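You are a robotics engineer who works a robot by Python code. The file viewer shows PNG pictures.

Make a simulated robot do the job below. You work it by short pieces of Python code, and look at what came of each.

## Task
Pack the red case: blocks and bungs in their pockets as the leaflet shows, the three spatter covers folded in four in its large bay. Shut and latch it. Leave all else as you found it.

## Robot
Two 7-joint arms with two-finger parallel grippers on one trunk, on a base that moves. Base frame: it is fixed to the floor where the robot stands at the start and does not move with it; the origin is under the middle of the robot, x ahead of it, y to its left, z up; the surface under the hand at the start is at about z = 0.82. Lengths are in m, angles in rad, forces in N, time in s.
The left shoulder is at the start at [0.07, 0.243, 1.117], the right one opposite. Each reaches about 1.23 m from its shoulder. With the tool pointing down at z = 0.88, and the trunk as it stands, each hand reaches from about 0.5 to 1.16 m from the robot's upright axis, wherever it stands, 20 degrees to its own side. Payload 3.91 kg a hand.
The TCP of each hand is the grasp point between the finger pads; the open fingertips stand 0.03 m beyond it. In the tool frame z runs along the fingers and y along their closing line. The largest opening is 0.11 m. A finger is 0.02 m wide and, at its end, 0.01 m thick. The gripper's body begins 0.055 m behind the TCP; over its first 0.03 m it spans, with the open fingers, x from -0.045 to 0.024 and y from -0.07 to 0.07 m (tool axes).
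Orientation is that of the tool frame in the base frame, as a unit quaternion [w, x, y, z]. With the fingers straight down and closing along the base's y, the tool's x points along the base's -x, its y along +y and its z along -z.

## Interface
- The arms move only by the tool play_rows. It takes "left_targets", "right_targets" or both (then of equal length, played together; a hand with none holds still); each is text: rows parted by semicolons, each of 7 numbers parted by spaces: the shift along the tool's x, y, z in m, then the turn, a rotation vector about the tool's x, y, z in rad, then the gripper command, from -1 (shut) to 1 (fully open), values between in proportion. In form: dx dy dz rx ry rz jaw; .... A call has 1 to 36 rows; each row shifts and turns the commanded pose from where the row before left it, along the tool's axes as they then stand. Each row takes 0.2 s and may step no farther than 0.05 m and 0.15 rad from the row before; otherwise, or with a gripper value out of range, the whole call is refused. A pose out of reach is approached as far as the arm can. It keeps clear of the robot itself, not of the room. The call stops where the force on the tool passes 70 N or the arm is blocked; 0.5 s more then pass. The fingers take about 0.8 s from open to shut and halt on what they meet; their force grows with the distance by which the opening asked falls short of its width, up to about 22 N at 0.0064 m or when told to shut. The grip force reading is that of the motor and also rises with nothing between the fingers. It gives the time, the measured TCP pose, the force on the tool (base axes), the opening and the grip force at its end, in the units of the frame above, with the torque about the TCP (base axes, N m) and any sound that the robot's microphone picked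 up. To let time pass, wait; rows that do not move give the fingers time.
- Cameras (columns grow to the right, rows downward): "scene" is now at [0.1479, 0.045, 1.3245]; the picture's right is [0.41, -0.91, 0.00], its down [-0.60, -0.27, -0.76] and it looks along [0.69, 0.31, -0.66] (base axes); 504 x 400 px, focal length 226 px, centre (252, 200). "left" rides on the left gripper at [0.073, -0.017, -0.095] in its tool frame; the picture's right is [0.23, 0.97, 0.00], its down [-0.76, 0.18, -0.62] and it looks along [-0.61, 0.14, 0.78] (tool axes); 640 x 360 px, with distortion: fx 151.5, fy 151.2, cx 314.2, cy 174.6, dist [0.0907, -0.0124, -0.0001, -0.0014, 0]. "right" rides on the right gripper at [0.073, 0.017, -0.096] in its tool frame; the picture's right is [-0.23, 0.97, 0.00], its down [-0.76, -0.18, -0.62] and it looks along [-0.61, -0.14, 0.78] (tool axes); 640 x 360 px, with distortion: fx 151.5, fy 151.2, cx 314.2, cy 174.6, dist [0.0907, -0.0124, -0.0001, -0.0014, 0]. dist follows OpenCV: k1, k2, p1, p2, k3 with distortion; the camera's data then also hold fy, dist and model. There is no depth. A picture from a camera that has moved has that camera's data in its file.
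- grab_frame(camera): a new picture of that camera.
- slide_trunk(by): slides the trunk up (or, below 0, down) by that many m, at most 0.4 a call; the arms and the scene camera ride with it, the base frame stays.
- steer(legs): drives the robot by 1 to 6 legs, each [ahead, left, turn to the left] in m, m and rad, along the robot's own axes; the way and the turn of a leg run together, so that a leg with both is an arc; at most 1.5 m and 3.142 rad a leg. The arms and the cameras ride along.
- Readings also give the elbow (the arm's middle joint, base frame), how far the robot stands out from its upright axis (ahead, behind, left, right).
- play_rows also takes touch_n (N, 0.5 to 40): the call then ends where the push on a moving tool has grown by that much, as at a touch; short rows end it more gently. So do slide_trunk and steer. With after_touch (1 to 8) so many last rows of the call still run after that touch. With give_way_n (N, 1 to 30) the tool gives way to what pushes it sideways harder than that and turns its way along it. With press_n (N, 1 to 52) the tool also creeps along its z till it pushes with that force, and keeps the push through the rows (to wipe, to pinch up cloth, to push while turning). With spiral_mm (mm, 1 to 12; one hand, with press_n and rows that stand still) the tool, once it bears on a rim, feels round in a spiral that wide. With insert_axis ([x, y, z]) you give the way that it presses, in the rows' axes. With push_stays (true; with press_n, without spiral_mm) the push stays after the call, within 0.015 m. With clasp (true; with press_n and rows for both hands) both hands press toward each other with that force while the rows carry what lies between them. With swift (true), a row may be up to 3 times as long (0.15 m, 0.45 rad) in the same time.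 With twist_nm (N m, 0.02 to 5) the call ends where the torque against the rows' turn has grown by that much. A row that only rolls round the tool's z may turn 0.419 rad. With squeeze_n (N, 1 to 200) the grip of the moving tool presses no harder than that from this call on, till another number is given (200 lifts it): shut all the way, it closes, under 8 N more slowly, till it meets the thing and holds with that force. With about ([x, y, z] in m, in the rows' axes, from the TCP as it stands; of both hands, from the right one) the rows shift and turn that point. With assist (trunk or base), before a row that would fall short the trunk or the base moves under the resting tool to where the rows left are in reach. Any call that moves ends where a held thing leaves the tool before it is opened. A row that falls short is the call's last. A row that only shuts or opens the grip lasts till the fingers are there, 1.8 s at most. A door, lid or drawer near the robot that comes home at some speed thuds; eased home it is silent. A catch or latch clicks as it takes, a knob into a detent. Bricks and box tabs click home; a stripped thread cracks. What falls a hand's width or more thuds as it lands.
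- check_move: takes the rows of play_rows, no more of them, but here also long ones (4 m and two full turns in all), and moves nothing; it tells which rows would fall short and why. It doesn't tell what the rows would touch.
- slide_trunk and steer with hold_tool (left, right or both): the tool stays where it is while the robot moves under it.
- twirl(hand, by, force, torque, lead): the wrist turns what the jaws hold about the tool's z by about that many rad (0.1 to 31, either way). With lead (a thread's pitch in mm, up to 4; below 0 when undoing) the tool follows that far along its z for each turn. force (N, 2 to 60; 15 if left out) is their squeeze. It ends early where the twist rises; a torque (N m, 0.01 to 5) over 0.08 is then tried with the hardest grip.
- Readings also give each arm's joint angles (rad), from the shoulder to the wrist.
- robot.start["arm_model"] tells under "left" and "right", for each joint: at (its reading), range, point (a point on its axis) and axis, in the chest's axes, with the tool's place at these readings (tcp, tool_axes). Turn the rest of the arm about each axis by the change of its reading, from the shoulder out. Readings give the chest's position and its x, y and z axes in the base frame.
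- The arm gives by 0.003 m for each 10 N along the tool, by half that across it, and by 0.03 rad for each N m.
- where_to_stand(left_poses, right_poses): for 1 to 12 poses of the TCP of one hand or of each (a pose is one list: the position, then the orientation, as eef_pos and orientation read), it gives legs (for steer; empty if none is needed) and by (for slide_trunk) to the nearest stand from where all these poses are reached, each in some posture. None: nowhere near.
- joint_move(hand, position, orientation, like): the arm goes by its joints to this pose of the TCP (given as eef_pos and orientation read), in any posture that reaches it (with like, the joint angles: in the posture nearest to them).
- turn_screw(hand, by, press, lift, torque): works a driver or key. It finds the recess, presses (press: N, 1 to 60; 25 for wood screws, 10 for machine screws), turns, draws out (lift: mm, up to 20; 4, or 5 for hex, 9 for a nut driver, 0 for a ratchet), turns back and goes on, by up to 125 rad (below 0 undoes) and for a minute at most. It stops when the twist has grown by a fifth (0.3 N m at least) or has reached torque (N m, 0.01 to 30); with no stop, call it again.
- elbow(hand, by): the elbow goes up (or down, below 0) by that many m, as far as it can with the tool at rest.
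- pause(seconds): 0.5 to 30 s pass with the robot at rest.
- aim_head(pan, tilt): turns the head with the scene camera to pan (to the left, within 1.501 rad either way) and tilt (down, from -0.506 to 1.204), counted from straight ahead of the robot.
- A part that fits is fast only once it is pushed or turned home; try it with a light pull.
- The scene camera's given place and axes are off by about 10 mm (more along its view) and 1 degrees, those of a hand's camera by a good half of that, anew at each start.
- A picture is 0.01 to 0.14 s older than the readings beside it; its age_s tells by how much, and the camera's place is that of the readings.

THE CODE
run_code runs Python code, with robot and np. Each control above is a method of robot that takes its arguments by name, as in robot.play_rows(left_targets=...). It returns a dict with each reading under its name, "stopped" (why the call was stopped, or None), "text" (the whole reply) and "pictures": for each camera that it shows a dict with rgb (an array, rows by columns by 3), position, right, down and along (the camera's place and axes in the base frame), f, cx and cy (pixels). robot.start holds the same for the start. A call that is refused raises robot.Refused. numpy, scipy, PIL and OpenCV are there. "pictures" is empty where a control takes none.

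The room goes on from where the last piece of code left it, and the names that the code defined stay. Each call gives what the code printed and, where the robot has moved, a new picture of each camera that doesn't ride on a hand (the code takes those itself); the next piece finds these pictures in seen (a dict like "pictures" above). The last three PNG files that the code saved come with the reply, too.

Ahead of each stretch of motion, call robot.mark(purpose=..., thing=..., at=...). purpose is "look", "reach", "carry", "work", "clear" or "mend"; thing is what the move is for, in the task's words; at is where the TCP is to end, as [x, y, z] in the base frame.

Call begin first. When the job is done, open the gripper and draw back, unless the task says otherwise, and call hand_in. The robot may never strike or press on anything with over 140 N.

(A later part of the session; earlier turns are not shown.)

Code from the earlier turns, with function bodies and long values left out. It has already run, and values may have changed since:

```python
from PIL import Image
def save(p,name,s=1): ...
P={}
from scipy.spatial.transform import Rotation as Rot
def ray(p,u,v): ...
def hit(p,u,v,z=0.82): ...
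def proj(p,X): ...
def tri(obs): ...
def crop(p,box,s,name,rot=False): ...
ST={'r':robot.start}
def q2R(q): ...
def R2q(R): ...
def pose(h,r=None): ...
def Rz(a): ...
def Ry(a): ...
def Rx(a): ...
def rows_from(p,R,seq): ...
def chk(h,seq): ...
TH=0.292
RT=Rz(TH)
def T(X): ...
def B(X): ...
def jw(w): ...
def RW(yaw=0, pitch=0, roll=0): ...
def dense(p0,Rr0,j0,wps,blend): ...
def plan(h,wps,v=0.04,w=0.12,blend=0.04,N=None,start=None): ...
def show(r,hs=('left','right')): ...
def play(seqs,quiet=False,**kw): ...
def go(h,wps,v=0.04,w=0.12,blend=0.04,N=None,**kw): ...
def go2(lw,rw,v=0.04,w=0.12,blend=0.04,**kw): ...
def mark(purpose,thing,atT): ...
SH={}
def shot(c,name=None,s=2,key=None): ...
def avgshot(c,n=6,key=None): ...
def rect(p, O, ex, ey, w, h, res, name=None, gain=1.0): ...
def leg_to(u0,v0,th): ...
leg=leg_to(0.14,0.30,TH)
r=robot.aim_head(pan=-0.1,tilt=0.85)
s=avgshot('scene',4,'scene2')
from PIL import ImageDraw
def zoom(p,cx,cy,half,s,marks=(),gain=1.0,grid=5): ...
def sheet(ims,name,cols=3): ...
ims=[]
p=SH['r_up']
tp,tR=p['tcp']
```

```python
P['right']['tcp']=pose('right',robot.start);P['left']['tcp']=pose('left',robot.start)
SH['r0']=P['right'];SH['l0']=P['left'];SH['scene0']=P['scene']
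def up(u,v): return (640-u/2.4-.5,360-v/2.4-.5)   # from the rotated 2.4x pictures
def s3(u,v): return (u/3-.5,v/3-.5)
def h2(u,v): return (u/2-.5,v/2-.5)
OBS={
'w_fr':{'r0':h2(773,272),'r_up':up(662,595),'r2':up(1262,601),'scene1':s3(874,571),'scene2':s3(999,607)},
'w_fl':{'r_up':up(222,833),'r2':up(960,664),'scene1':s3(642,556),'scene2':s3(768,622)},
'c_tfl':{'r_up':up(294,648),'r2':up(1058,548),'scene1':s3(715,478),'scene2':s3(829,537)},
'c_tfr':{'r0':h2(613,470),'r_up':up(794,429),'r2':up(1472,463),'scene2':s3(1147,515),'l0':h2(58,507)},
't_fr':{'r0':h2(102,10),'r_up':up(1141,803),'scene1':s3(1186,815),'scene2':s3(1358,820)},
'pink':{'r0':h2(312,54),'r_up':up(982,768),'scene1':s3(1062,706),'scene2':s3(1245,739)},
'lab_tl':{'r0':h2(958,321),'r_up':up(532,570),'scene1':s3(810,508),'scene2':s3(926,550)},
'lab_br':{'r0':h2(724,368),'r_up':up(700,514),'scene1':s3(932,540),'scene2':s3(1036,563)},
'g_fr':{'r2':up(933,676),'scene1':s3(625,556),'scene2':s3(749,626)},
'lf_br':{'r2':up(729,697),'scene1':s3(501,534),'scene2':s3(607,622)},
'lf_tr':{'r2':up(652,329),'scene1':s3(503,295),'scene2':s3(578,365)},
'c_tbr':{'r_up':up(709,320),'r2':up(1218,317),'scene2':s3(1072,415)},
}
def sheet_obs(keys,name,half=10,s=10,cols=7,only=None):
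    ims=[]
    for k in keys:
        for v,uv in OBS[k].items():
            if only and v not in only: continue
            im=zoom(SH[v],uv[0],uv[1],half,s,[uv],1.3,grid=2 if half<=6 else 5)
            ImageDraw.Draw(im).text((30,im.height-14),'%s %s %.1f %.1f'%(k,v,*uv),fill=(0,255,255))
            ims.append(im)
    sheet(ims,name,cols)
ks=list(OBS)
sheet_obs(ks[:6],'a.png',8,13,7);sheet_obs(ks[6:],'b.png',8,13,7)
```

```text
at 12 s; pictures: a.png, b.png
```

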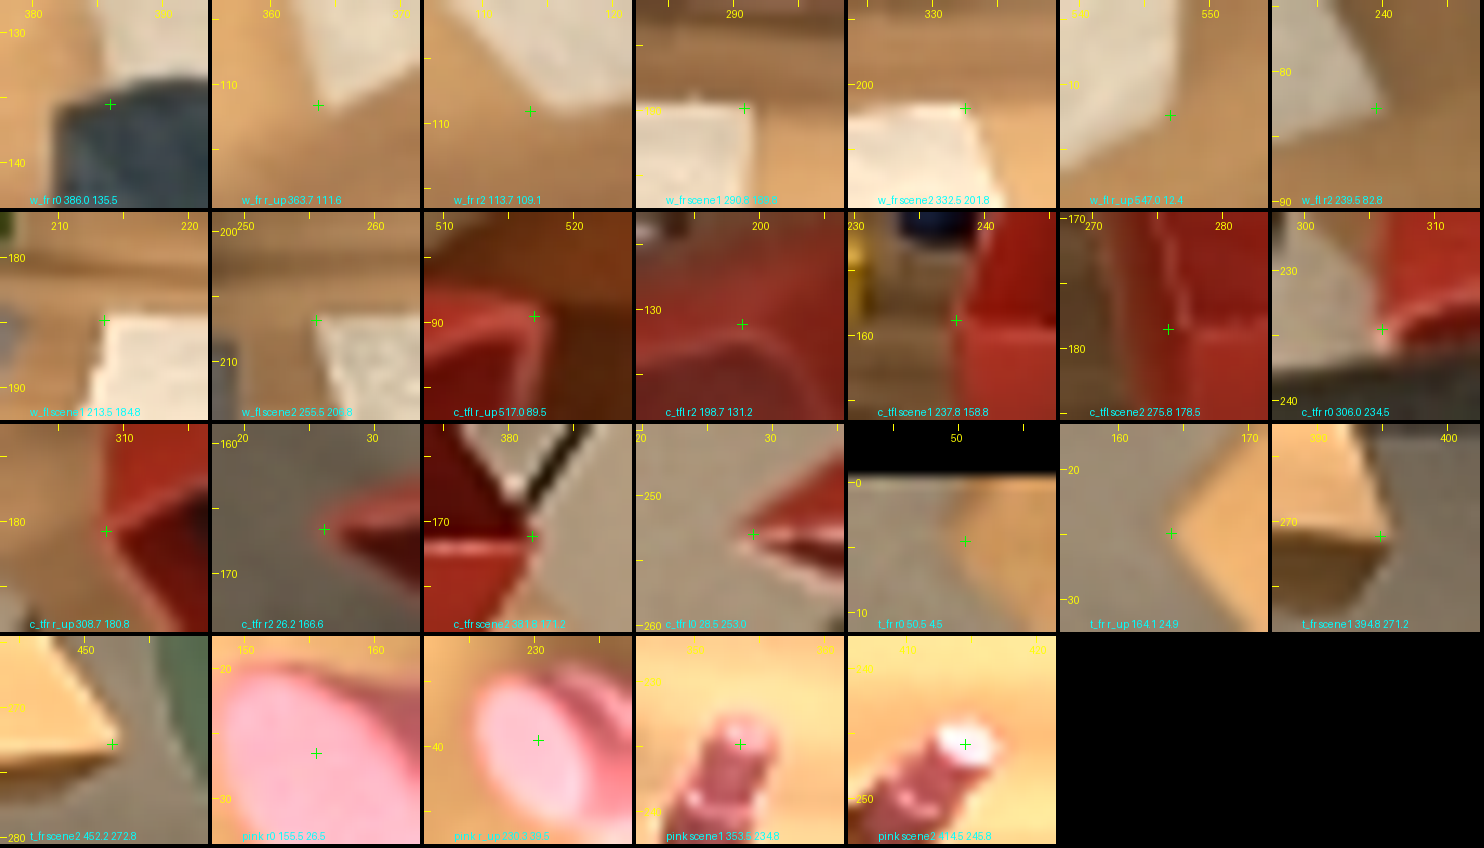

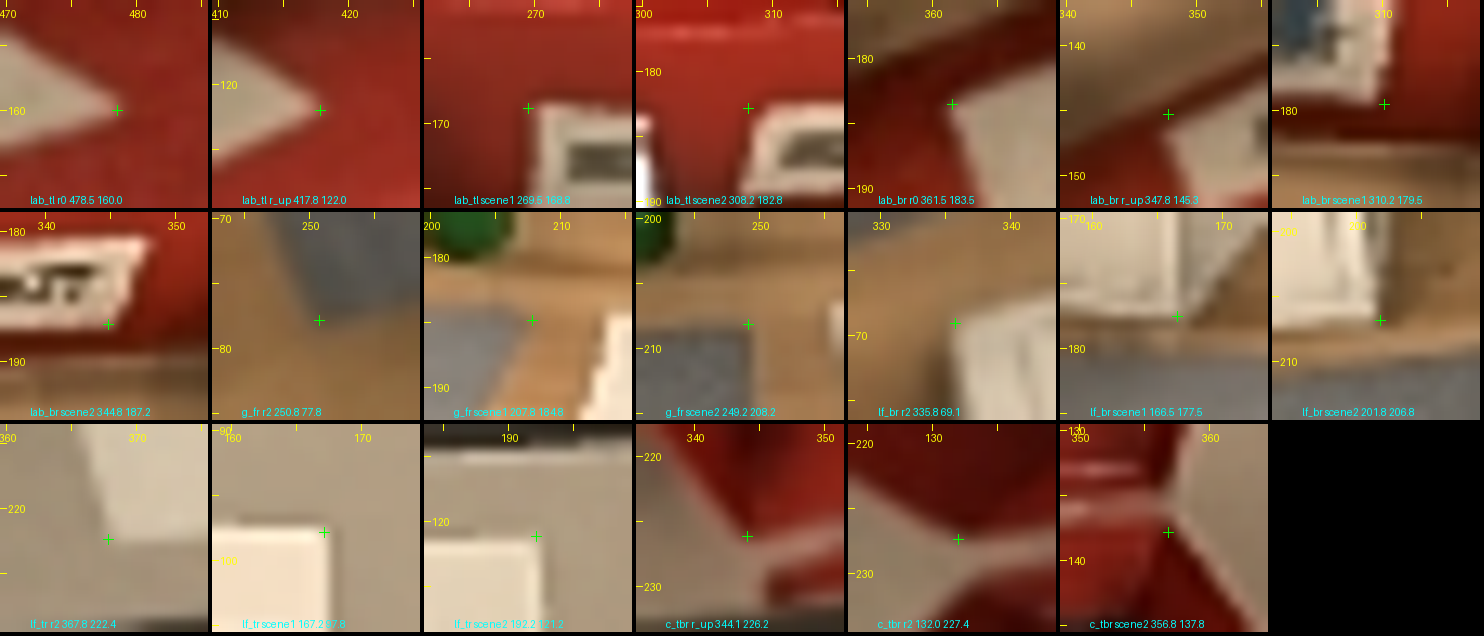

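```python
from scipy.optimize import least_squares
OBS={
'w_fr':{'r_up':(364.5,112.2),'r2':(115.9,109.4),'scene1':(291.7,189.5),'scene2':(332.7,201.4)},
'w_fl':{'r_up':(547.2,12.6),'r2':(240.6,83.1),'scene1':(213.6,184.4),'scene2':(255.3,206.5)},
'c_tfl':{'r_up':(517.5,89.3),'r2':(199.1,131.8),'scene1':(238.1,159.9),'scene2':(277.2,178.9)},
'c_tfr':{'r0':(306,235.7),'r_up':(308.9,181.1),'r2':(26,166.8),'scene2':(382,172),'l0':(27.4,253.2)},
't_fr':{'r0':(48.7,4.3),'r_up':(163.8,24.7),'scene1':(395.6,271.5),'scene2':(453.1,273.4)},
'pink':{'r_up':(229.8,40.2),'scene1':(354.1,234.2),'scene2':(414.5,245.8)},
'lab_tl':{'r0':(479,159.7),'r_up':(418.1,121.8),'scene1':(270.3,168.3),'scene2':(309,182.5)},
'lab_br':{'r0':(361.3,183.7),'r_up':(347.3,146.7),'scene1':(309.7,179.5),'scene2':(345.9,187.4)},
'g_fr':{'r2':(250.6,78.7),'scene1':(208,184.1),'scene2':(249.4,208.4)},
'lf_br':{'r2':(335.6,68.9),'scene1':(166.5,177.7),'scene2':(201.8,207.0)},
'lf_tr':{'r2':(368,222.7),'scene1':(167.6,97.4),'scene2':(192.4,121.4)},
'c_tbr':{'r_up':(344.3,227.1),'r2':(132.4,227.6),'scene2':(357,136.7)},
}
CAL={'scene':np.zeros(6),'left':np.zeros(6),'right':np.zeros(6)}
def camof(p):
    if 'dist' not in p: return 'scene'
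    tp,tR=p['tcp'];return 'right' if (tR.T@(p['position']-tp))[1]>0 else 'left'
def cal(p,c=None):
    c=CAL[camof(p)] if c is None else c
    M=np.stack([p['right'],p['down'],p['along']],1)
    U,_,Vt=np.linalg.svd(M);M=U@Vt
    q=dict(p);q['position']=p['position']+M@c[:3];M2=M@Rot.from_rotvec(c[3:]).as_matrix()
    q['right'],q['down'],q['along']=M2.T
    return q
FT={'right':('r2',[((-1,-1),(260.5,180.0)),((1,-1),(251.5,163.0)),((-1,1),(380.7,157)),((1,1),(382,136.5))])}
PT={}
def BA(verbose=True,ftw=1.0):
    keys=[k for k in OBS if len(OBS[k])>=2]
    X0=[tri([(cal(SH[v]),*uv) for v,uv in OBS[k].items()])[0] for k in keys]
    cams=['scene','left','right']
    x0=np.r_[np.concatenate([CAL[c] for c in cams]),0.028,0.01,np.ravel(X0)]
    views={v for k in keys for v in OBS[k]}|{FT[h][0] for h in FT}
    def f(x,det=False):
        C={c:x[6*i:6*i+6] for i,c in enumerate(cams)}
        V={v:cal(SH[v],C[camof(SH[v])]) for v in views}
        X=x[20:].reshape(-1,3);res=[];D=[]
        for k,Xk in zip(keys,X):
            for v,uv in OBS[k].items():
                e=proj(V[v],Xk)[0]-uv;res+=list(e/0.5);D.append((k,v,e))
        for h in FT:
            v,L=FT[h];tp,tR=SH[v]['tcp']
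            for (sx,sy),uv in L:
                e=proj(V[v],tp+tR@np.array([sx*x[19],sy*0.055,x[18]]))[0]-uv;res+=list(ftw*e/0.7);D.append(('ft',v,e))
        res+=list(C['scene']/[.007,.007,.01,.012,.012,.012])
        for c in('left','right'):res+=list(C[c]/[.004,.004,.006,.007,.007,.007])
        res+=[(x[18]-0.028)/0.004,(x[19]-0.01)/0.001]
        return D if det else np.array(res)
    s=least_squares(f,x0,loss='soft_l1',x_scale=0.01)
    x=s.x;sd=np.sqrt(np.diag(np.linalg.inv(s.jac.T@s.jac)))
    for i,c in enumerate(cams):
        CAL[c]=x[6*i:6*i+6].copy();print(c,CAL[c],'+-',sd[6*i:6*i+6])
    print('tip',x[18:20],sd[18:20],'cost',s.cost,len(s.fun)-len(x))
    for k,Xk in zip(keys,x[20:].reshape(-1,3)):
        PT[k]=T(Xk)
        if verbose:print(k,T(Xk))
    print([(k,v,e.round(1).tolist()) for k,v,e in f(x,True) if np.linalg.norm(e)>0.9])
BA()
```

```text
scene [ 0.0012 -0.0003 -0.0025  0.0227 -0.0087  0.0092] +- [0.0029 0.0044 0.003  0.0047 0.0035 0.0021]
left [ 0.0004  0.0035 -0.0013 -0.0037 -0.0006 -0.0074] +- [0.0039 0.0051 0.0048 0.008  0.0056 0.0084]
right [-0.0002 -0.0034  0.0088  0.0108 -0.0052 -0.002 ] +- [0.0005 0.0021 0.0026 0.0035 0.0026 0.0012]
tip [0.0261 0.0096] [0.0033 0.0004] cost 15.452210913822485 60
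w_fr [ 0.8255 -0.0498  0.825 ]
w_fl [0.8283 0.2425 0.8251]
c_tfl [0.8843 0.1554 0.9071]
c_tfr [ 0.8855 -0.2386  0.9063]
t_fr [ 0.5191 -0.31    0.8202]
pink [ 0.5937 -0.2124  0.8648]
lab_tl [0.8828 0.0335 0.8733]
lab_br [ 0.8797 -0.1168  0.8406]
g_fr [0.8255 0.2657 0.8235]
lf_br [0.847  0.4414 0.8256]
lf_tr [0.9998 0.4365 1.0848]
c_tbr [ 1.12   -0.2398  0.9054]
[('c_tfl', 'scene1', [-0.0, -0.9])]
at 12 s; pictures: none, as the robot has not moved
```

```python
def top(p,z,u0,u1,v0,v1,res=0.0004,gain=1.3,step=0.02,marks=(),polys=()):
    # seen from above: up = table-ahead, left = table-left
    im=Image.fromarray(rect(cal(p),[u1,v1,z],[0,-1,0],[-1,0,0],v1-v0,u1-u0,res,None,gain))
    d=ImageDraw.Draw(im)
    for u in np.arange(np.ceil(u0/step)*step,u1,step):
        y=(u1-u)/res;d.line([0,y,8,y],fill=(255,255,0));d.text((10,y-5),'%.2f'%u,fill=(255,255,0))
        for v in np.arange(np.ceil(v0/step)*step,v1,step):
            x=(v1-v)/res;d.point([(x,y),(x+1,y),(x,y+1),(x-1,y),(x,y-1)],fill=(0,255,255))
    for v in np.arange(np.ceil(v0/step)*step,v1,step):
        x=(v1-v)/res;d.line([x,0,x,8],fill=(255,255,0));d.text((x-12,10),'%.2f'%v,fill=(255,255,0))
    for (u,v) in marks:
        x,y=(v1-v)/res,(u1-u)/res;d.line([x-5,y,x+5,y],fill=(0,255,0));d.line([x,y-5,x,y+5],fill=(0,255,0))
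    for pl in polys:
        pp=[((v1-v)/res,(u1-u)/res) for u,v in pl];d.line(pp+[pp[0]],fill=(0,255,0))
    return im
sheet([top(SH[v],0.862,0.82,1.16,0.14,0.52,0.0005) for v in ['r2','r_up','scene1','scene2']],'a.png',2)
sheet([top(SH[v],0.866,0.86,1.14,-0.26,-0.04,0.0004,2.2) for v in ['r2','r_up','scene2']],'b.png',3)
```

```text
at 12 s; pictures: a.png, b.png
```

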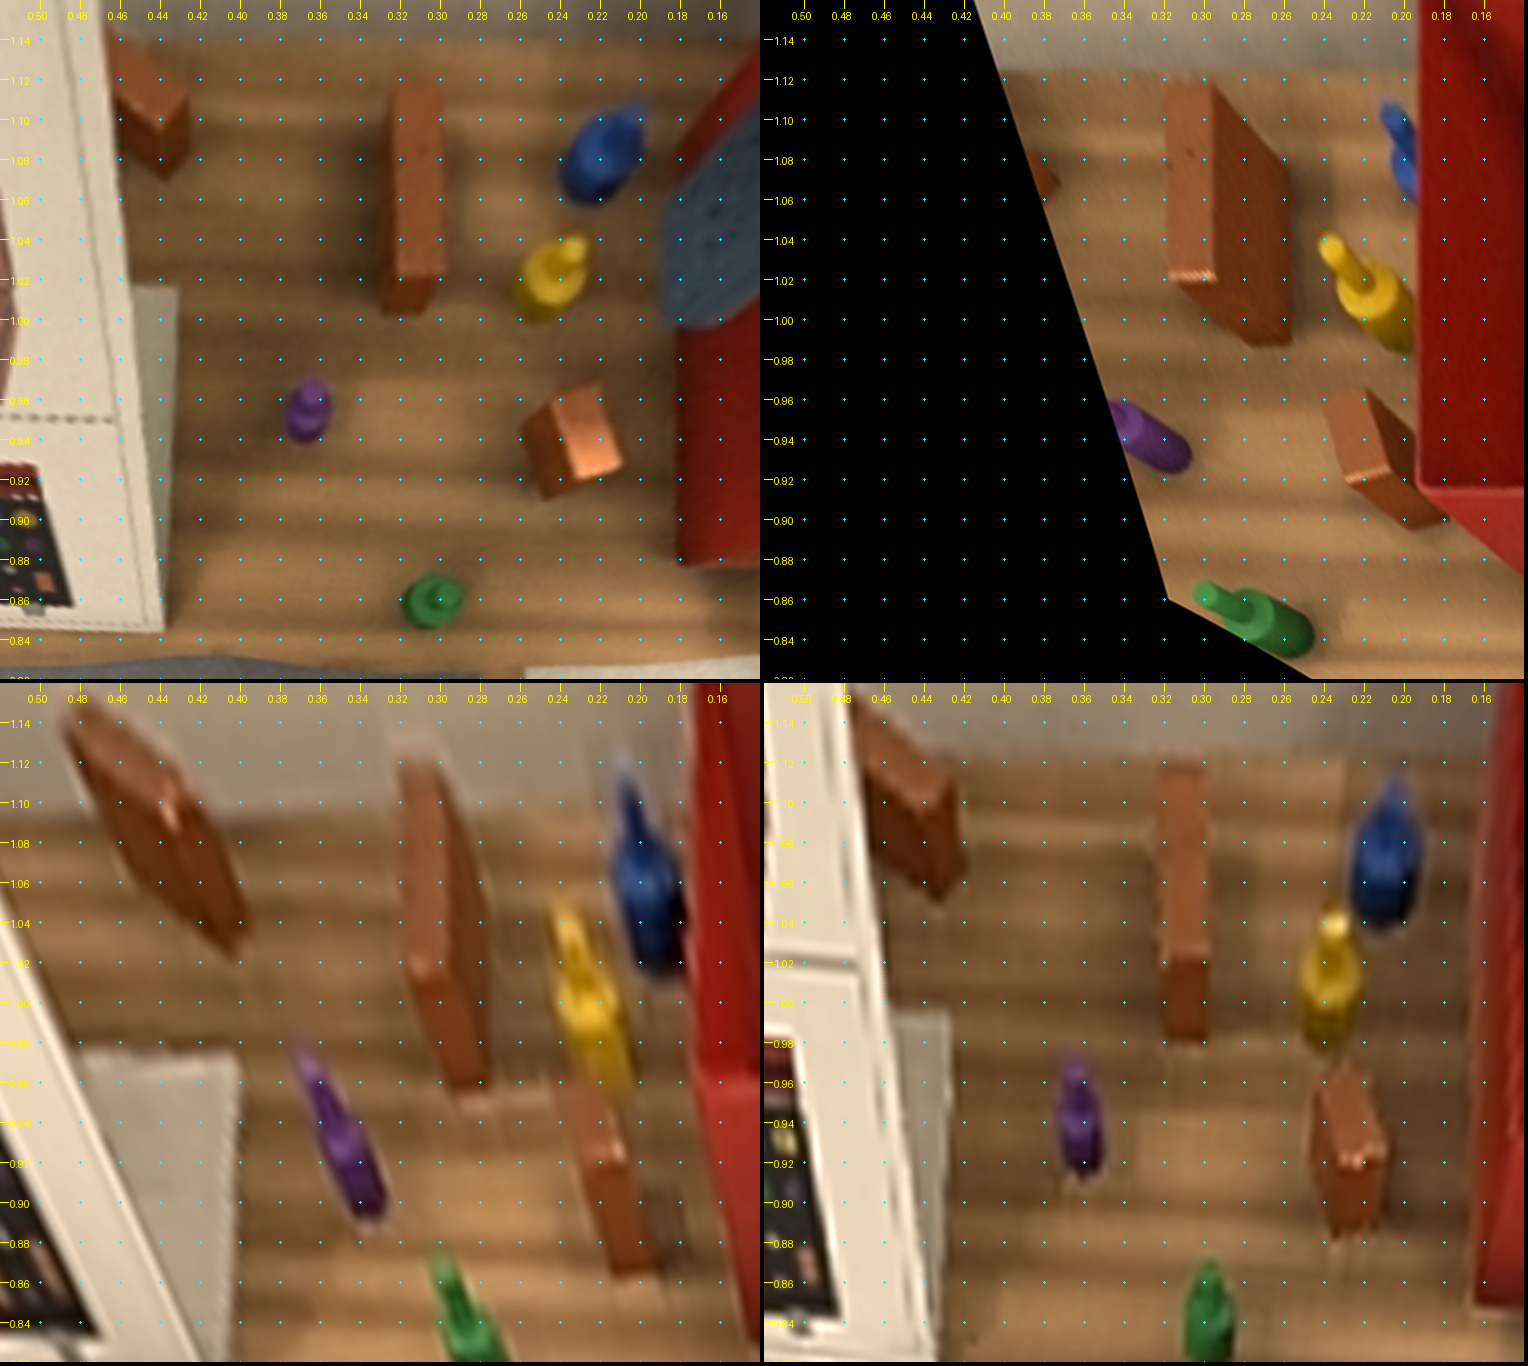

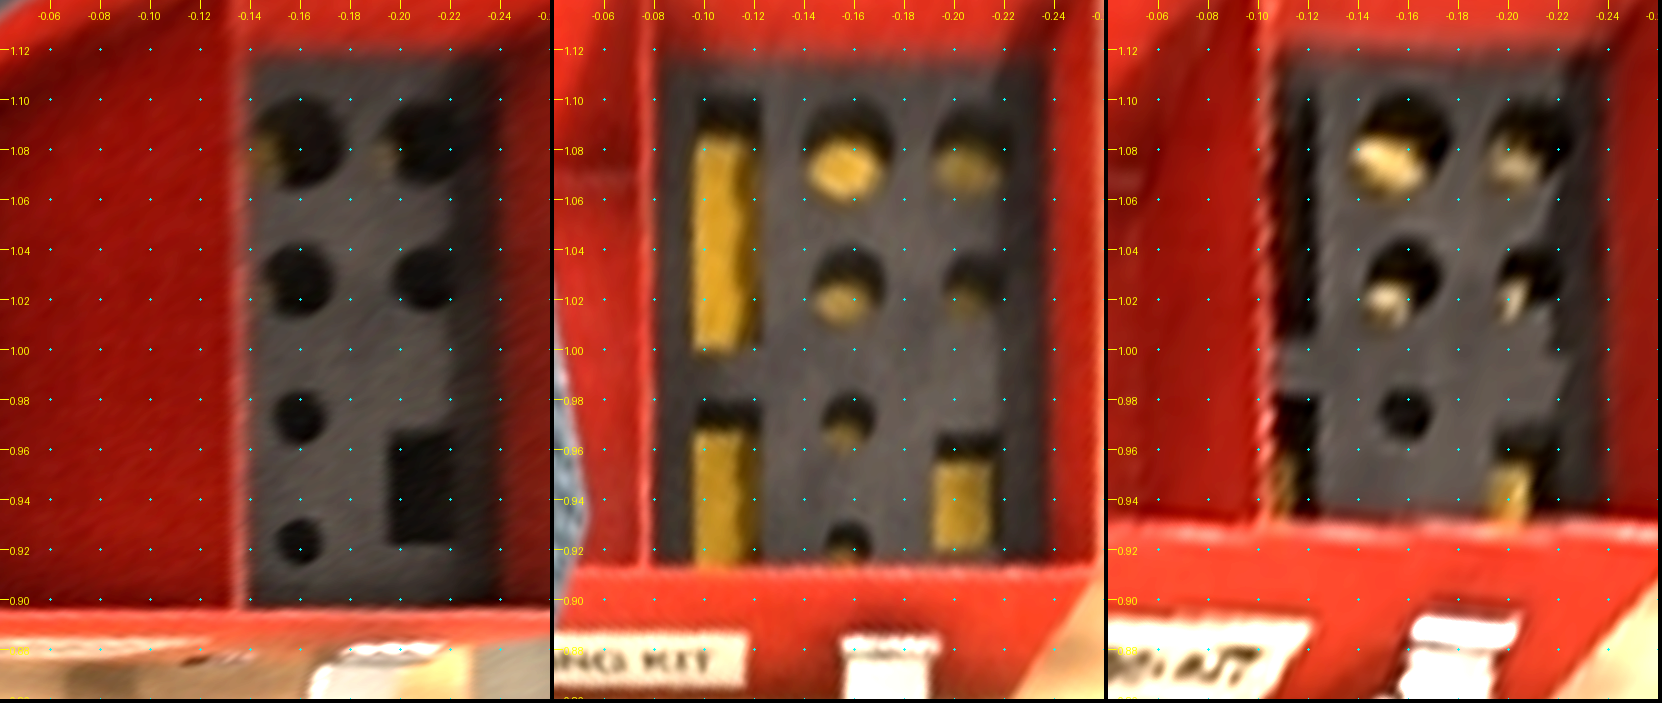

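```python
p=cal(SH['r2']);tp,tR=p['tcp']
def totool(p,u,v,axis,val):
    tp,tR=p['tcp'];o=tR.T@(p['position']-tp);d=tR.T@ray(p,u,v);return o+d*(val-o[axis])/d[axis]
for uv in [(382,136.5),(394,133.5),(411,150),(422,150),up(365,371),up(440,425),(251.5,163),(243,163.5),(229.5,185),(221,188)]:
    print(uv,totool(p,*uv,0,0.0096))
d15=np.radians(15)
tgt=[0.925,0.222,0.935]
wps=[(B(tgt),RW(np.radians(20),d15),jw(0.055))]
print(chk('right',plan('right',wps)))
mark('reach','short block',[0.936,0.225,0.873])
r=go('right',wps)
p=avgshot('right',4,'r3');crop(p,(0,0,640,360),2.4,'a.png',True)
sheet([top(p,0.862,0.90,0.99,0.18,0.27,0.00015,step=0.01)],'b.png',1)
```

```text
(382, 136.5) [0.0096 0.055  0.0255]
(394, 133.5) [0.0096 0.0636 0.0261]
(411, 150) [0.0096 0.0636 0.0004]
(422, 150) [ 0.0096  0.0685 -0.0018]
(487.41666666666663, 204.91666666666666) [ 0.0096  0.0684 -0.0444]
(456.16666666666663, 182.41666666666666) [ 0.0096  0.0671 -0.0313]
(251.5, 163) [ 0.0096 -0.055   0.0269]
(243, 163.5) [ 0.0096 -0.0639  0.029 ]
(229.5, 185) [ 0.0096 -0.0627 -0.0001]
(221, 188) [ 0.0096 -0.0684 -0.0019]
every row is in reach
right T [0.9243 0.2218 0.9373] z-axis [ 0.2413  0.0903 -0.9662] y [-0.3434  0.9392  0.002 ] F [-0.0476  0.5364  0.2   ] w 0.0549 gf 0.1 q [1.372, 0.675, -1.585, 1.848, -1.962, 1.304, -2.267]
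stopped: None | clock: 15.0 / right joints allow a turn about the tool's z of: [5.934, -0.698]
at 15 s; pictures: scene, a.png, b.png
```

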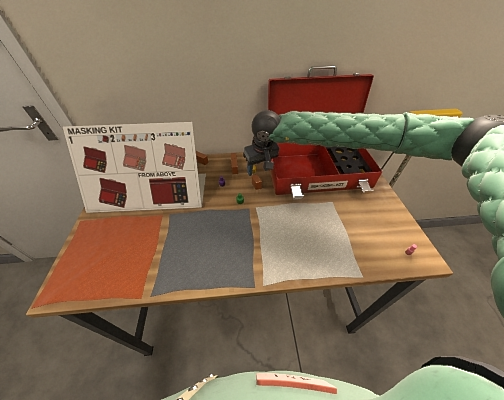

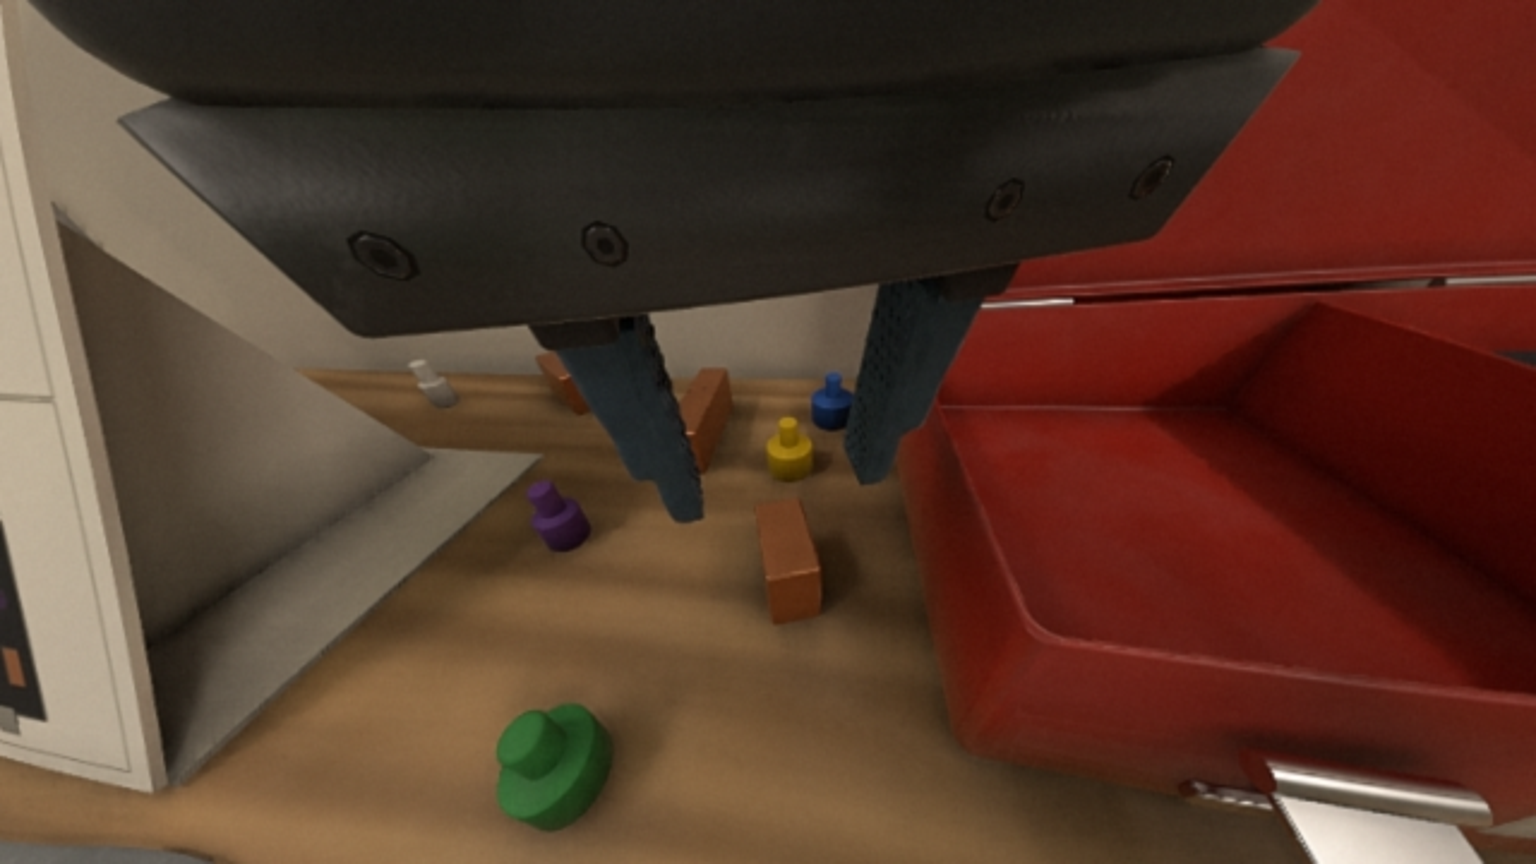

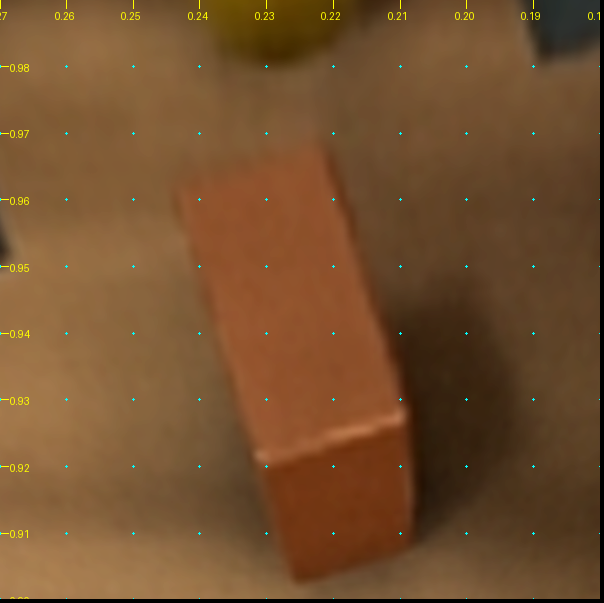

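```python
from scipy.ndimage import map_coordinates, gaussian_filter
ZT=0.822
def seg(a,b,n,trim=0.12):
    t=np.linspace(trim,1-trim,n)[:,None];a=np.array(a);b=np.array(b)
    return a+(b-a)*t,np.tile((b-a)/np.linalg.norm(b-a),(n,1))
def box_edges(c,Rb,hs,n=8):
    out=[]
    for ax in range(3):
        a,b=[k for k in range(3) if k!=ax]
        for sa in(-1,1):
            for sb in(-1,1):
                o=np.zeros(3);o[a]=sa*hs[a];o[b]=sb*hs[b];e=np.zeros(3);e[ax]=hs[ax]
                X,Tn=seg(c+Rb@(o-e),c+Rb@(o+e),n)
                out.append((X,Tn,sa*Rb[:,a],sb*Rb[:,b]))
    return out
def m_box(x,cam):  # u v yaw L W ztop zbot (table frame); cam in table frame
    c=np.array([x[0],x[1],(x[5]+x[6])/2]);Xs=[];Ts=[];V=[]
    for X,Tn,n1,n2 in box_edges(c,Rz(x[2]),[x[3]/2,x[4]/2,(x[5]-x[6])/2]):
        d=cam-X;d/=np.linalg.norm(d,axis=1)[:,None]
        a,b=d@n1,d@n2
        Xs.append(X);Ts.append(Tn);V.append((np.maximum(a,b)>0.15)&(np.minimum(abs(a),abs(b))>0.08))
    return np.vstack(Xs),np.vstack(Ts),np.concatenate(V)
def circ(u,v,r,z,n=24):
    a=np.arange(n)*2*np.pi/n
    return np.stack([u+r*np.cos(a),v+r*np.sin(a),z+0*a],1),np.stack([-np.sin(a),np.cos(a),0*a],1),np.stack([np.cos(a),np.sin(a),0*a],1)
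def m_bung(x,cam):  # u v rbody rknob zshoulder ztop zbot
    u,v,rb,rk,zs,zt,zb=x;Xs=[];Ts=[];V=[]
    def hid(X,r,z0,z1):
        d=cam-X;h=np.zeros(len(X),bool)
        for z in np.linspace(z0,z1,12):
            t=(z-X[:,2])/d[:,2];Y=X+d*t[:,None]
            h|=(t>1e-3)&(np.hypot(Y[:,0]-u,Y[:,1]-v)<r)
        return h
    X,Tn,N=circ(u,v,rk,zt);Xs+=[X];Ts+=[Tn];V+=[np.ones(len(X),bool)]
    X,Tn,N=circ(u,v,rb,zs);Xs+=[X];Ts+=[Tn];V+=[~hid(X,rk+0.0015,zs,zt+0.001)]
    X,Tn,N=circ(u,v,rb,zb);d=cam-X;Xs+=[X];Ts+=[Tn];V+=[(N*d).sum(1)/np.linalg.norm(d,axis=1)>0.1]
    d=cam[:2]-[u,v];D=np.linalg.norm(d);a0=np.arctan2(d[1],d[0])
    for r,z0,z1 in[(rb,zb,zs),(rk,zs,zt)]:
        for sg in(-1,1):
            a=a0+sg*np.arccos(min(r/D,1));q=[u+r*np.cos(a),v+r*np.sin(a)]
            X,Tn=seg([*q,z0],[*q,z1],5,0.2);Xs+=[X];Ts+=[Tn];V+=[np.ones(5,bool)&(D>0.04)]
    return np.vstack(Xs),np.vstack(Ts),np.concatenate(V)
def m_hole(x,cam):
    X,Tn,N=circ(*x,n=32);return X,Tn,np.ones(len(X),bool)
def m_slot(x,cam):  # u v yaw L W z
    c=np.array([x[0],x[1],x[5]]);Rb=Rz(x[2]);cs=[c+Rb@[a*x[3]/2,b*x[4]/2,0] for a,b in[(1,1),(1,-1),(-1,-1),(-1,1)]]
    L=[seg(cs[i],cs[(i+1)%4],8 if i%2==0 else 14) for i in range(4)]
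    X=np.vstack([l[0] for l in L]);return X,np.vstack([l[1] for l in L]),np.ones(len(X),bool)
def handmask(p,uv,w,pad=0.002):
    # True where the own gripper hides the picture point
    if 'tcp' not in p: return np.zeros(len(uv),bool)
    tp,tR=p['tcp'];o=tR.T@(p['position']-tp);D=np.array([tR.T@ray(p,*q) for q in uv]);h=np.zeros(len(uv),bool)
    bx=[([-.045,-.07,-.09],[.024,.07,-.055])]
    for s in(-1,1):
        for z0,z1,t in[(0,0.027,0.009),(-0.06,0.0,0.014)]:
            ys=sorted([s*w/2,s*(w/2+t)]);bx.append(([-.01,ys[0],z0],[.01,ys[1],z1]))
    for lo,hi in bx:
        t0=(np.array(lo)-pad-o)/D;t1=(np.array(hi)+pad-o)/D
        h|=np.minimum(t0,t1).max(1)<np.maximum(t0,t1).min(1)
    return h
def findedges(p,model,x,rng=2.5,thr=4,extra=None):
    X,Tn,V=model(x,T(p['position']))
    uv=proj(p,B(X));t=proj(p,B(X+Tn*1e-4))-uv;t/=np.linalg.norm(t,axis=1)[:,None];nn=np.stack([-t[:,1],t[:,0]],1)
    H,W=p['rgb'].shape[:2]
    V=V&(uv[:,0]>4)&(uv[:,0]<W-5)&(uv[:,1]>4)&(uv[:,1]<H-5)
    V=V&~handmask(p,uv,p.get('w',0.11))
    if extra is not None: V=V&extra(p,X,uv)
    s=np.arange(-rng-0.5,rng+0.51,0.1)
    prof=0
    for o in(-0.7,0,0.7):
        Q=uv[:,None]+nn[:,None]*s[None,:,None]+t[:,None]*o
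        prof=prof+np.stack([map_coordinates(p['rgb'][...,c].astype(float),[Q[...,1],Q[...,0]],order=3,mode='nearest') for c in range(3)],-1)/3
    g=np.linalg.norm(prof[:,10:]-prof[:,:-10],axis=2);ss=s[5:-5]
    k=(g*np.exp(-0.5*(ss/(rng*1.0))**2)).argmax(1)
    for i in range(len(k)):
        while 0<k[i]<len(ss)-1 and max(g[i,k[i]-1],g[i,k[i]+1])>g[i,k[i]]: k[i]+=1 if g[i,k[i]+1]>g[i,k[i]-1] else -1
    V=V&(k>0)&(k<len(ss)-1)&(g[np.arange(len(k)),k]>thr)
    return V,uv+nn*ss[k][:,None],nn
def fit(model,x0,sig,views,rngs=(3,2,1.5),thr=4,extra=None,name=''):
    x0=np.array(x0,float);x=x0.copy();sig=np.array(sig,float);ps=[cal(SH[v]) for v in views]
    for rng in rngs:
        E=[findedges(p,model,x,rng,thr,extra) for p in ps]
        def f(x):
            r=[(((proj(p,B(model(x,T(p['position']))[0]))-q)*nn).sum(1))[V]/0.4 for p,(V,q,nn) in zip(ps,E)]
            return np.concatenate(r+[(x-x0)/sig*3])
        x=least_squares(f,x,loss='soft_l1',x_scale=sig).x
    r=f(x)[:-len(x)]*0.4
    print(name,x,'n',[int(e[0].sum()) for e in E],'med px %.2f'%np.median(abs(r)))
    return x
def overlay(v,items,half=None,s=None,gain=1.4):
    p=cal(SH[v]);U=[]
    for model,x in items:
        X,Tn,V=model(np.array(x),T(p['position']));U.append(proj(p,B(X))[V])
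    U=np.vstack(U);c=(U.max(0)+U.min(0))/2;half=half or int((U.max(0)-U.min(0)).max()/2+8);s=s or max(2,int(480/(2*half)))
    im=zoom(p,*c,half,s,(),gain,grid=10);d=ImageDraw.Draw(im);x0,y0=int(round(c[0]-half)),int(round(c[1]-half))
    for u,v_ in U:
        X,Y=(u-x0+.5)*s,(v_-y0+.5)*s;d.ellipse([X-1,Y-1,X+1,Y+1],fill=(0,255,0))
    return im
_avg=avgshot
def avgshot(c,n=5,key=None):
    p=_avg(c,n,key)
    if c!='scene': p['w']=ST['r'][c+'_width']
    return p
SH['r3']['w']=0.055
OB={}
OB['short']=fit(m_box,[0.9445,0.2265,0.3,0.044,0.024,0.862,ZT],[.02,.02,.5,.01,.01,.01,.01],['r3','r2','r_up'],name='short')
for v in ['r3','r2','r_up']: fit(m_box,OB['short'],[.02,.02,.5,1e-4,1e-4,1e-5,1e-5],[v],name=v)
OB['green']=fit(m_bung,[0.862,0.30,0.013,0.006,0.846,0.864,ZT],[.02,.02,.01,.01,.01,.01,.01],['r3','r2','r_up'],rngs=(5,3,2,1.5),name='green')
OB['yellow']=fit(m_bung,[1.036,0.235,0.015,0.006,0.846,0.864,ZT],[.02,.02,.01,.01,.01,.01,.01],['r3','r2','r_up'],name='yellow')
sheet([overlay(v,[(m,OB[k])]) for m,k in[(m_box,'short'),(m_bung,'green'),(m_bung,'yellow')] for v in ['r3','r2','r_up']],'a.png',3)
```

```text
short [0.9447 0.2265 0.3134 0.0436 0.0236 0.8605 0.8231] n [40, 53, 65] med px 0.19
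r3 [0.9451 0.2267 0.3232 0.0436 0.0236 0.8605 0.8231] n [40] med px 0.10
r2 [0.9442 0.2265 0.3504 0.0436 0.0236 0.8605 0.8231] n [54] med px 0.11
r_up [0.9436 0.226  0.3116 0.0436 0.0236 0.8605 0.8231] n [64] med px 0.20
green [0.8633 0.2974 0.0138 0.0063 0.8451 0.8643 0.8236] n [71, 71, 59] med px 0.44
yellow [1.0342 0.2344 0.0157 0.0061 0.8452 0.8646 0.8243] n [73, 73, 69] med px 0.30
at 15 s; pictures: a.png
```

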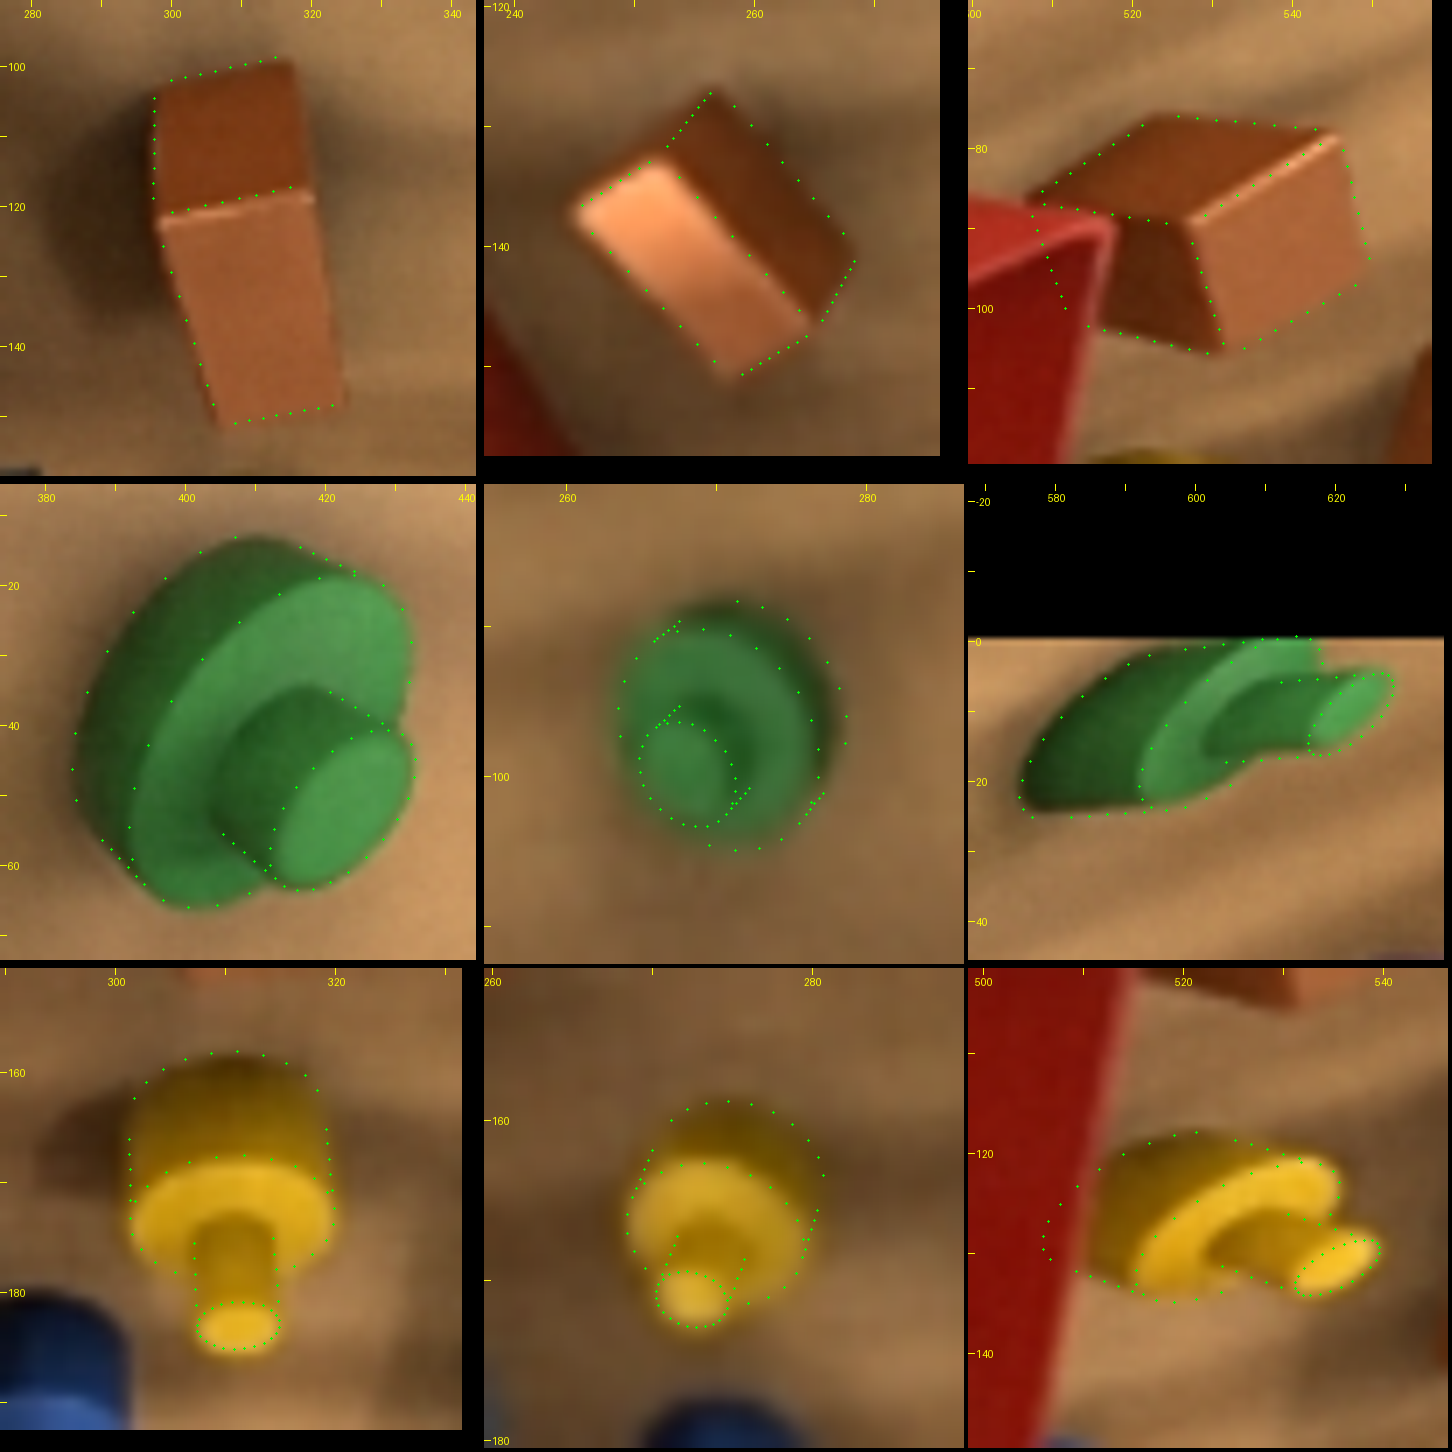

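```python
def grip(h,j,n=1,**kw):
    p,R=pose(h);return play({h:[(p,R,j)]*n},**kw)
def tcp_for(pt,R,beyond): return B(pt)-beyond*R[:,2]
Rg=RW(0.32,d15)
pg=tcp_for([0.9450,0.2266,0.853],Rg,0.020);print(T(pg))
r=go('right',[(pg,Rg,jw(0.042))],v=0.025)
r=grip('right',-1)
p=avgshot('right',4,'g_short');crop(p,(200,60,440,240),5,'a.png',True)
```

```text
[0.9401 0.225  0.8723]
right T [0.9398 0.2242 0.8725] z-axis [ 0.2469  0.077  -0.966 ] y [-0.3148  0.9491 -0.0048] F [0.0576 0.1915 0.2   ] w 0.043 gf 0.0 q [1.309, 0.641, -1.614, 1.768, -2.03, 1.246, -2.253]
stopped: None | clock: 16.4 / right joints allow a turn about the tool's z of: [5.934, -0.873]
right T [0.9396 0.2246 0.8721] z-axis [ 0.2467  0.0806 -0.9657] y [-0.3129  0.9498 -0.0007] F [-0.0675 -0.9195  0.3   ] w 0.0248 gf 21.5 q [1.307, 0.641, -1.613, 1.768, -2.03, 1.241, -2.253]
stopped: None | clock: 17.1 / right joints allow a turn about the tool's z of: [5.934, -0.873]
at 17 s; pictures: scene, a.png
```

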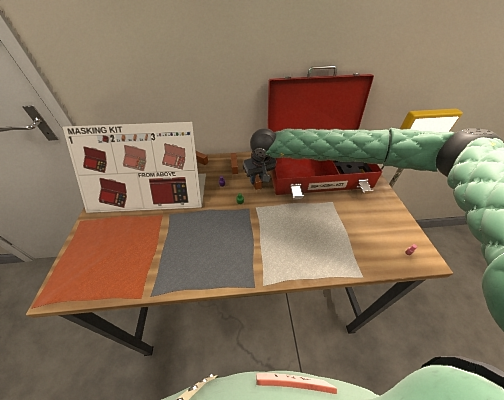

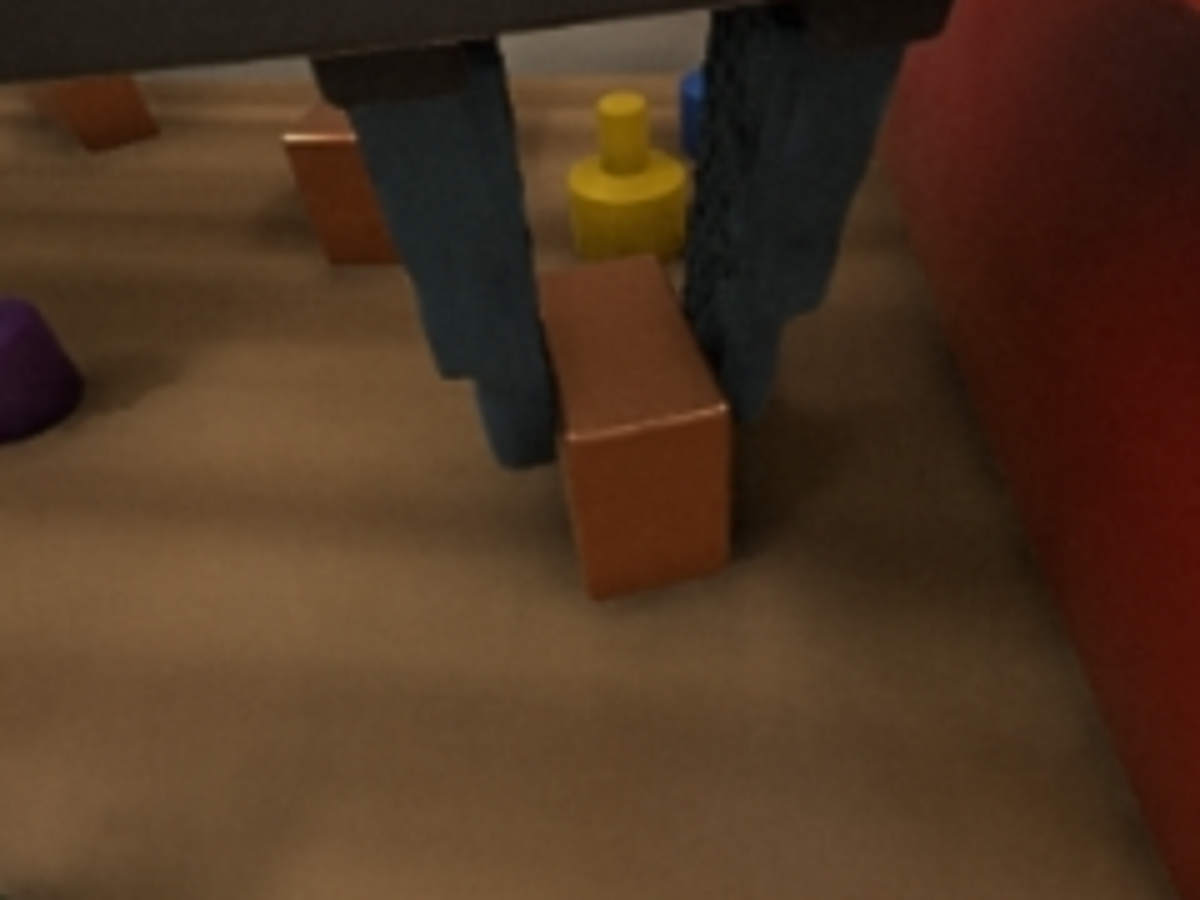

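```python
x=fit(m_box,OB['short'][:4].tolist()+[0.0245,0.8605,0.823],[.02,.02,.5,.002,.001,.001,.001],['g_short'],name='held')
tp,tR=pose('right')
HELD={'c':tR.T@(B([x[0],x[1],0.823])-tp),'R':tR.T@RT@Rz(x[2])}
print(HELD)
Rp=RW(0,d15)
mark('carry','short block',[0.939,-0.207,0.897])
p0=T(tp)
wps=[(B([p0[0],p0[1],0.99]),tR,-1),(B([0.939,-0.17,0.99]),Rp,-1),(B([0.939,-0.207,0.957]),Rp,-1)]
print(chk('right',plan('right',wps)))
r=go('right',wps,blend=0.035)
p=avgshot('right',6,'h_short');crop(p,(0,0,640,360),2.4,'a.png',True)
sheet([top(p,0.865,0.86,1.14,-0.26,-0.04,0.0003,2.2)],'b.png',1)
```

```text
held [0.9455 0.2271 0.3173 0.0448 0.0245 0.8608 0.8229] n [28] med px 0.12
{'c': array([0.0066, 0.0006, 0.0491]), 'R': array([[-0.9657, -0.0011, -0.2595],
       [-0.0009,  1.    , -0.0007],
       [ 0.2595, -0.0005, -0.9657]])}
every row is in reach
right T [ 0.9386 -0.2071  0.9572] z-axis [ 0.2585 -0.     -0.966 ] y [0.0005 1.     0.0001] F [ 0.0194  0.4119 -3.5   ] w 0.0248 gf 21.5 q [1.367, 1.203, -1.541, 1.73, -1.815, 1.197, -2.564]
stopped: None | clock: 20.9 / right joints allow a turn about the tool's z of: [5.585, -0.349]
at 21 s; pictures: scene, a.png, b.png
```

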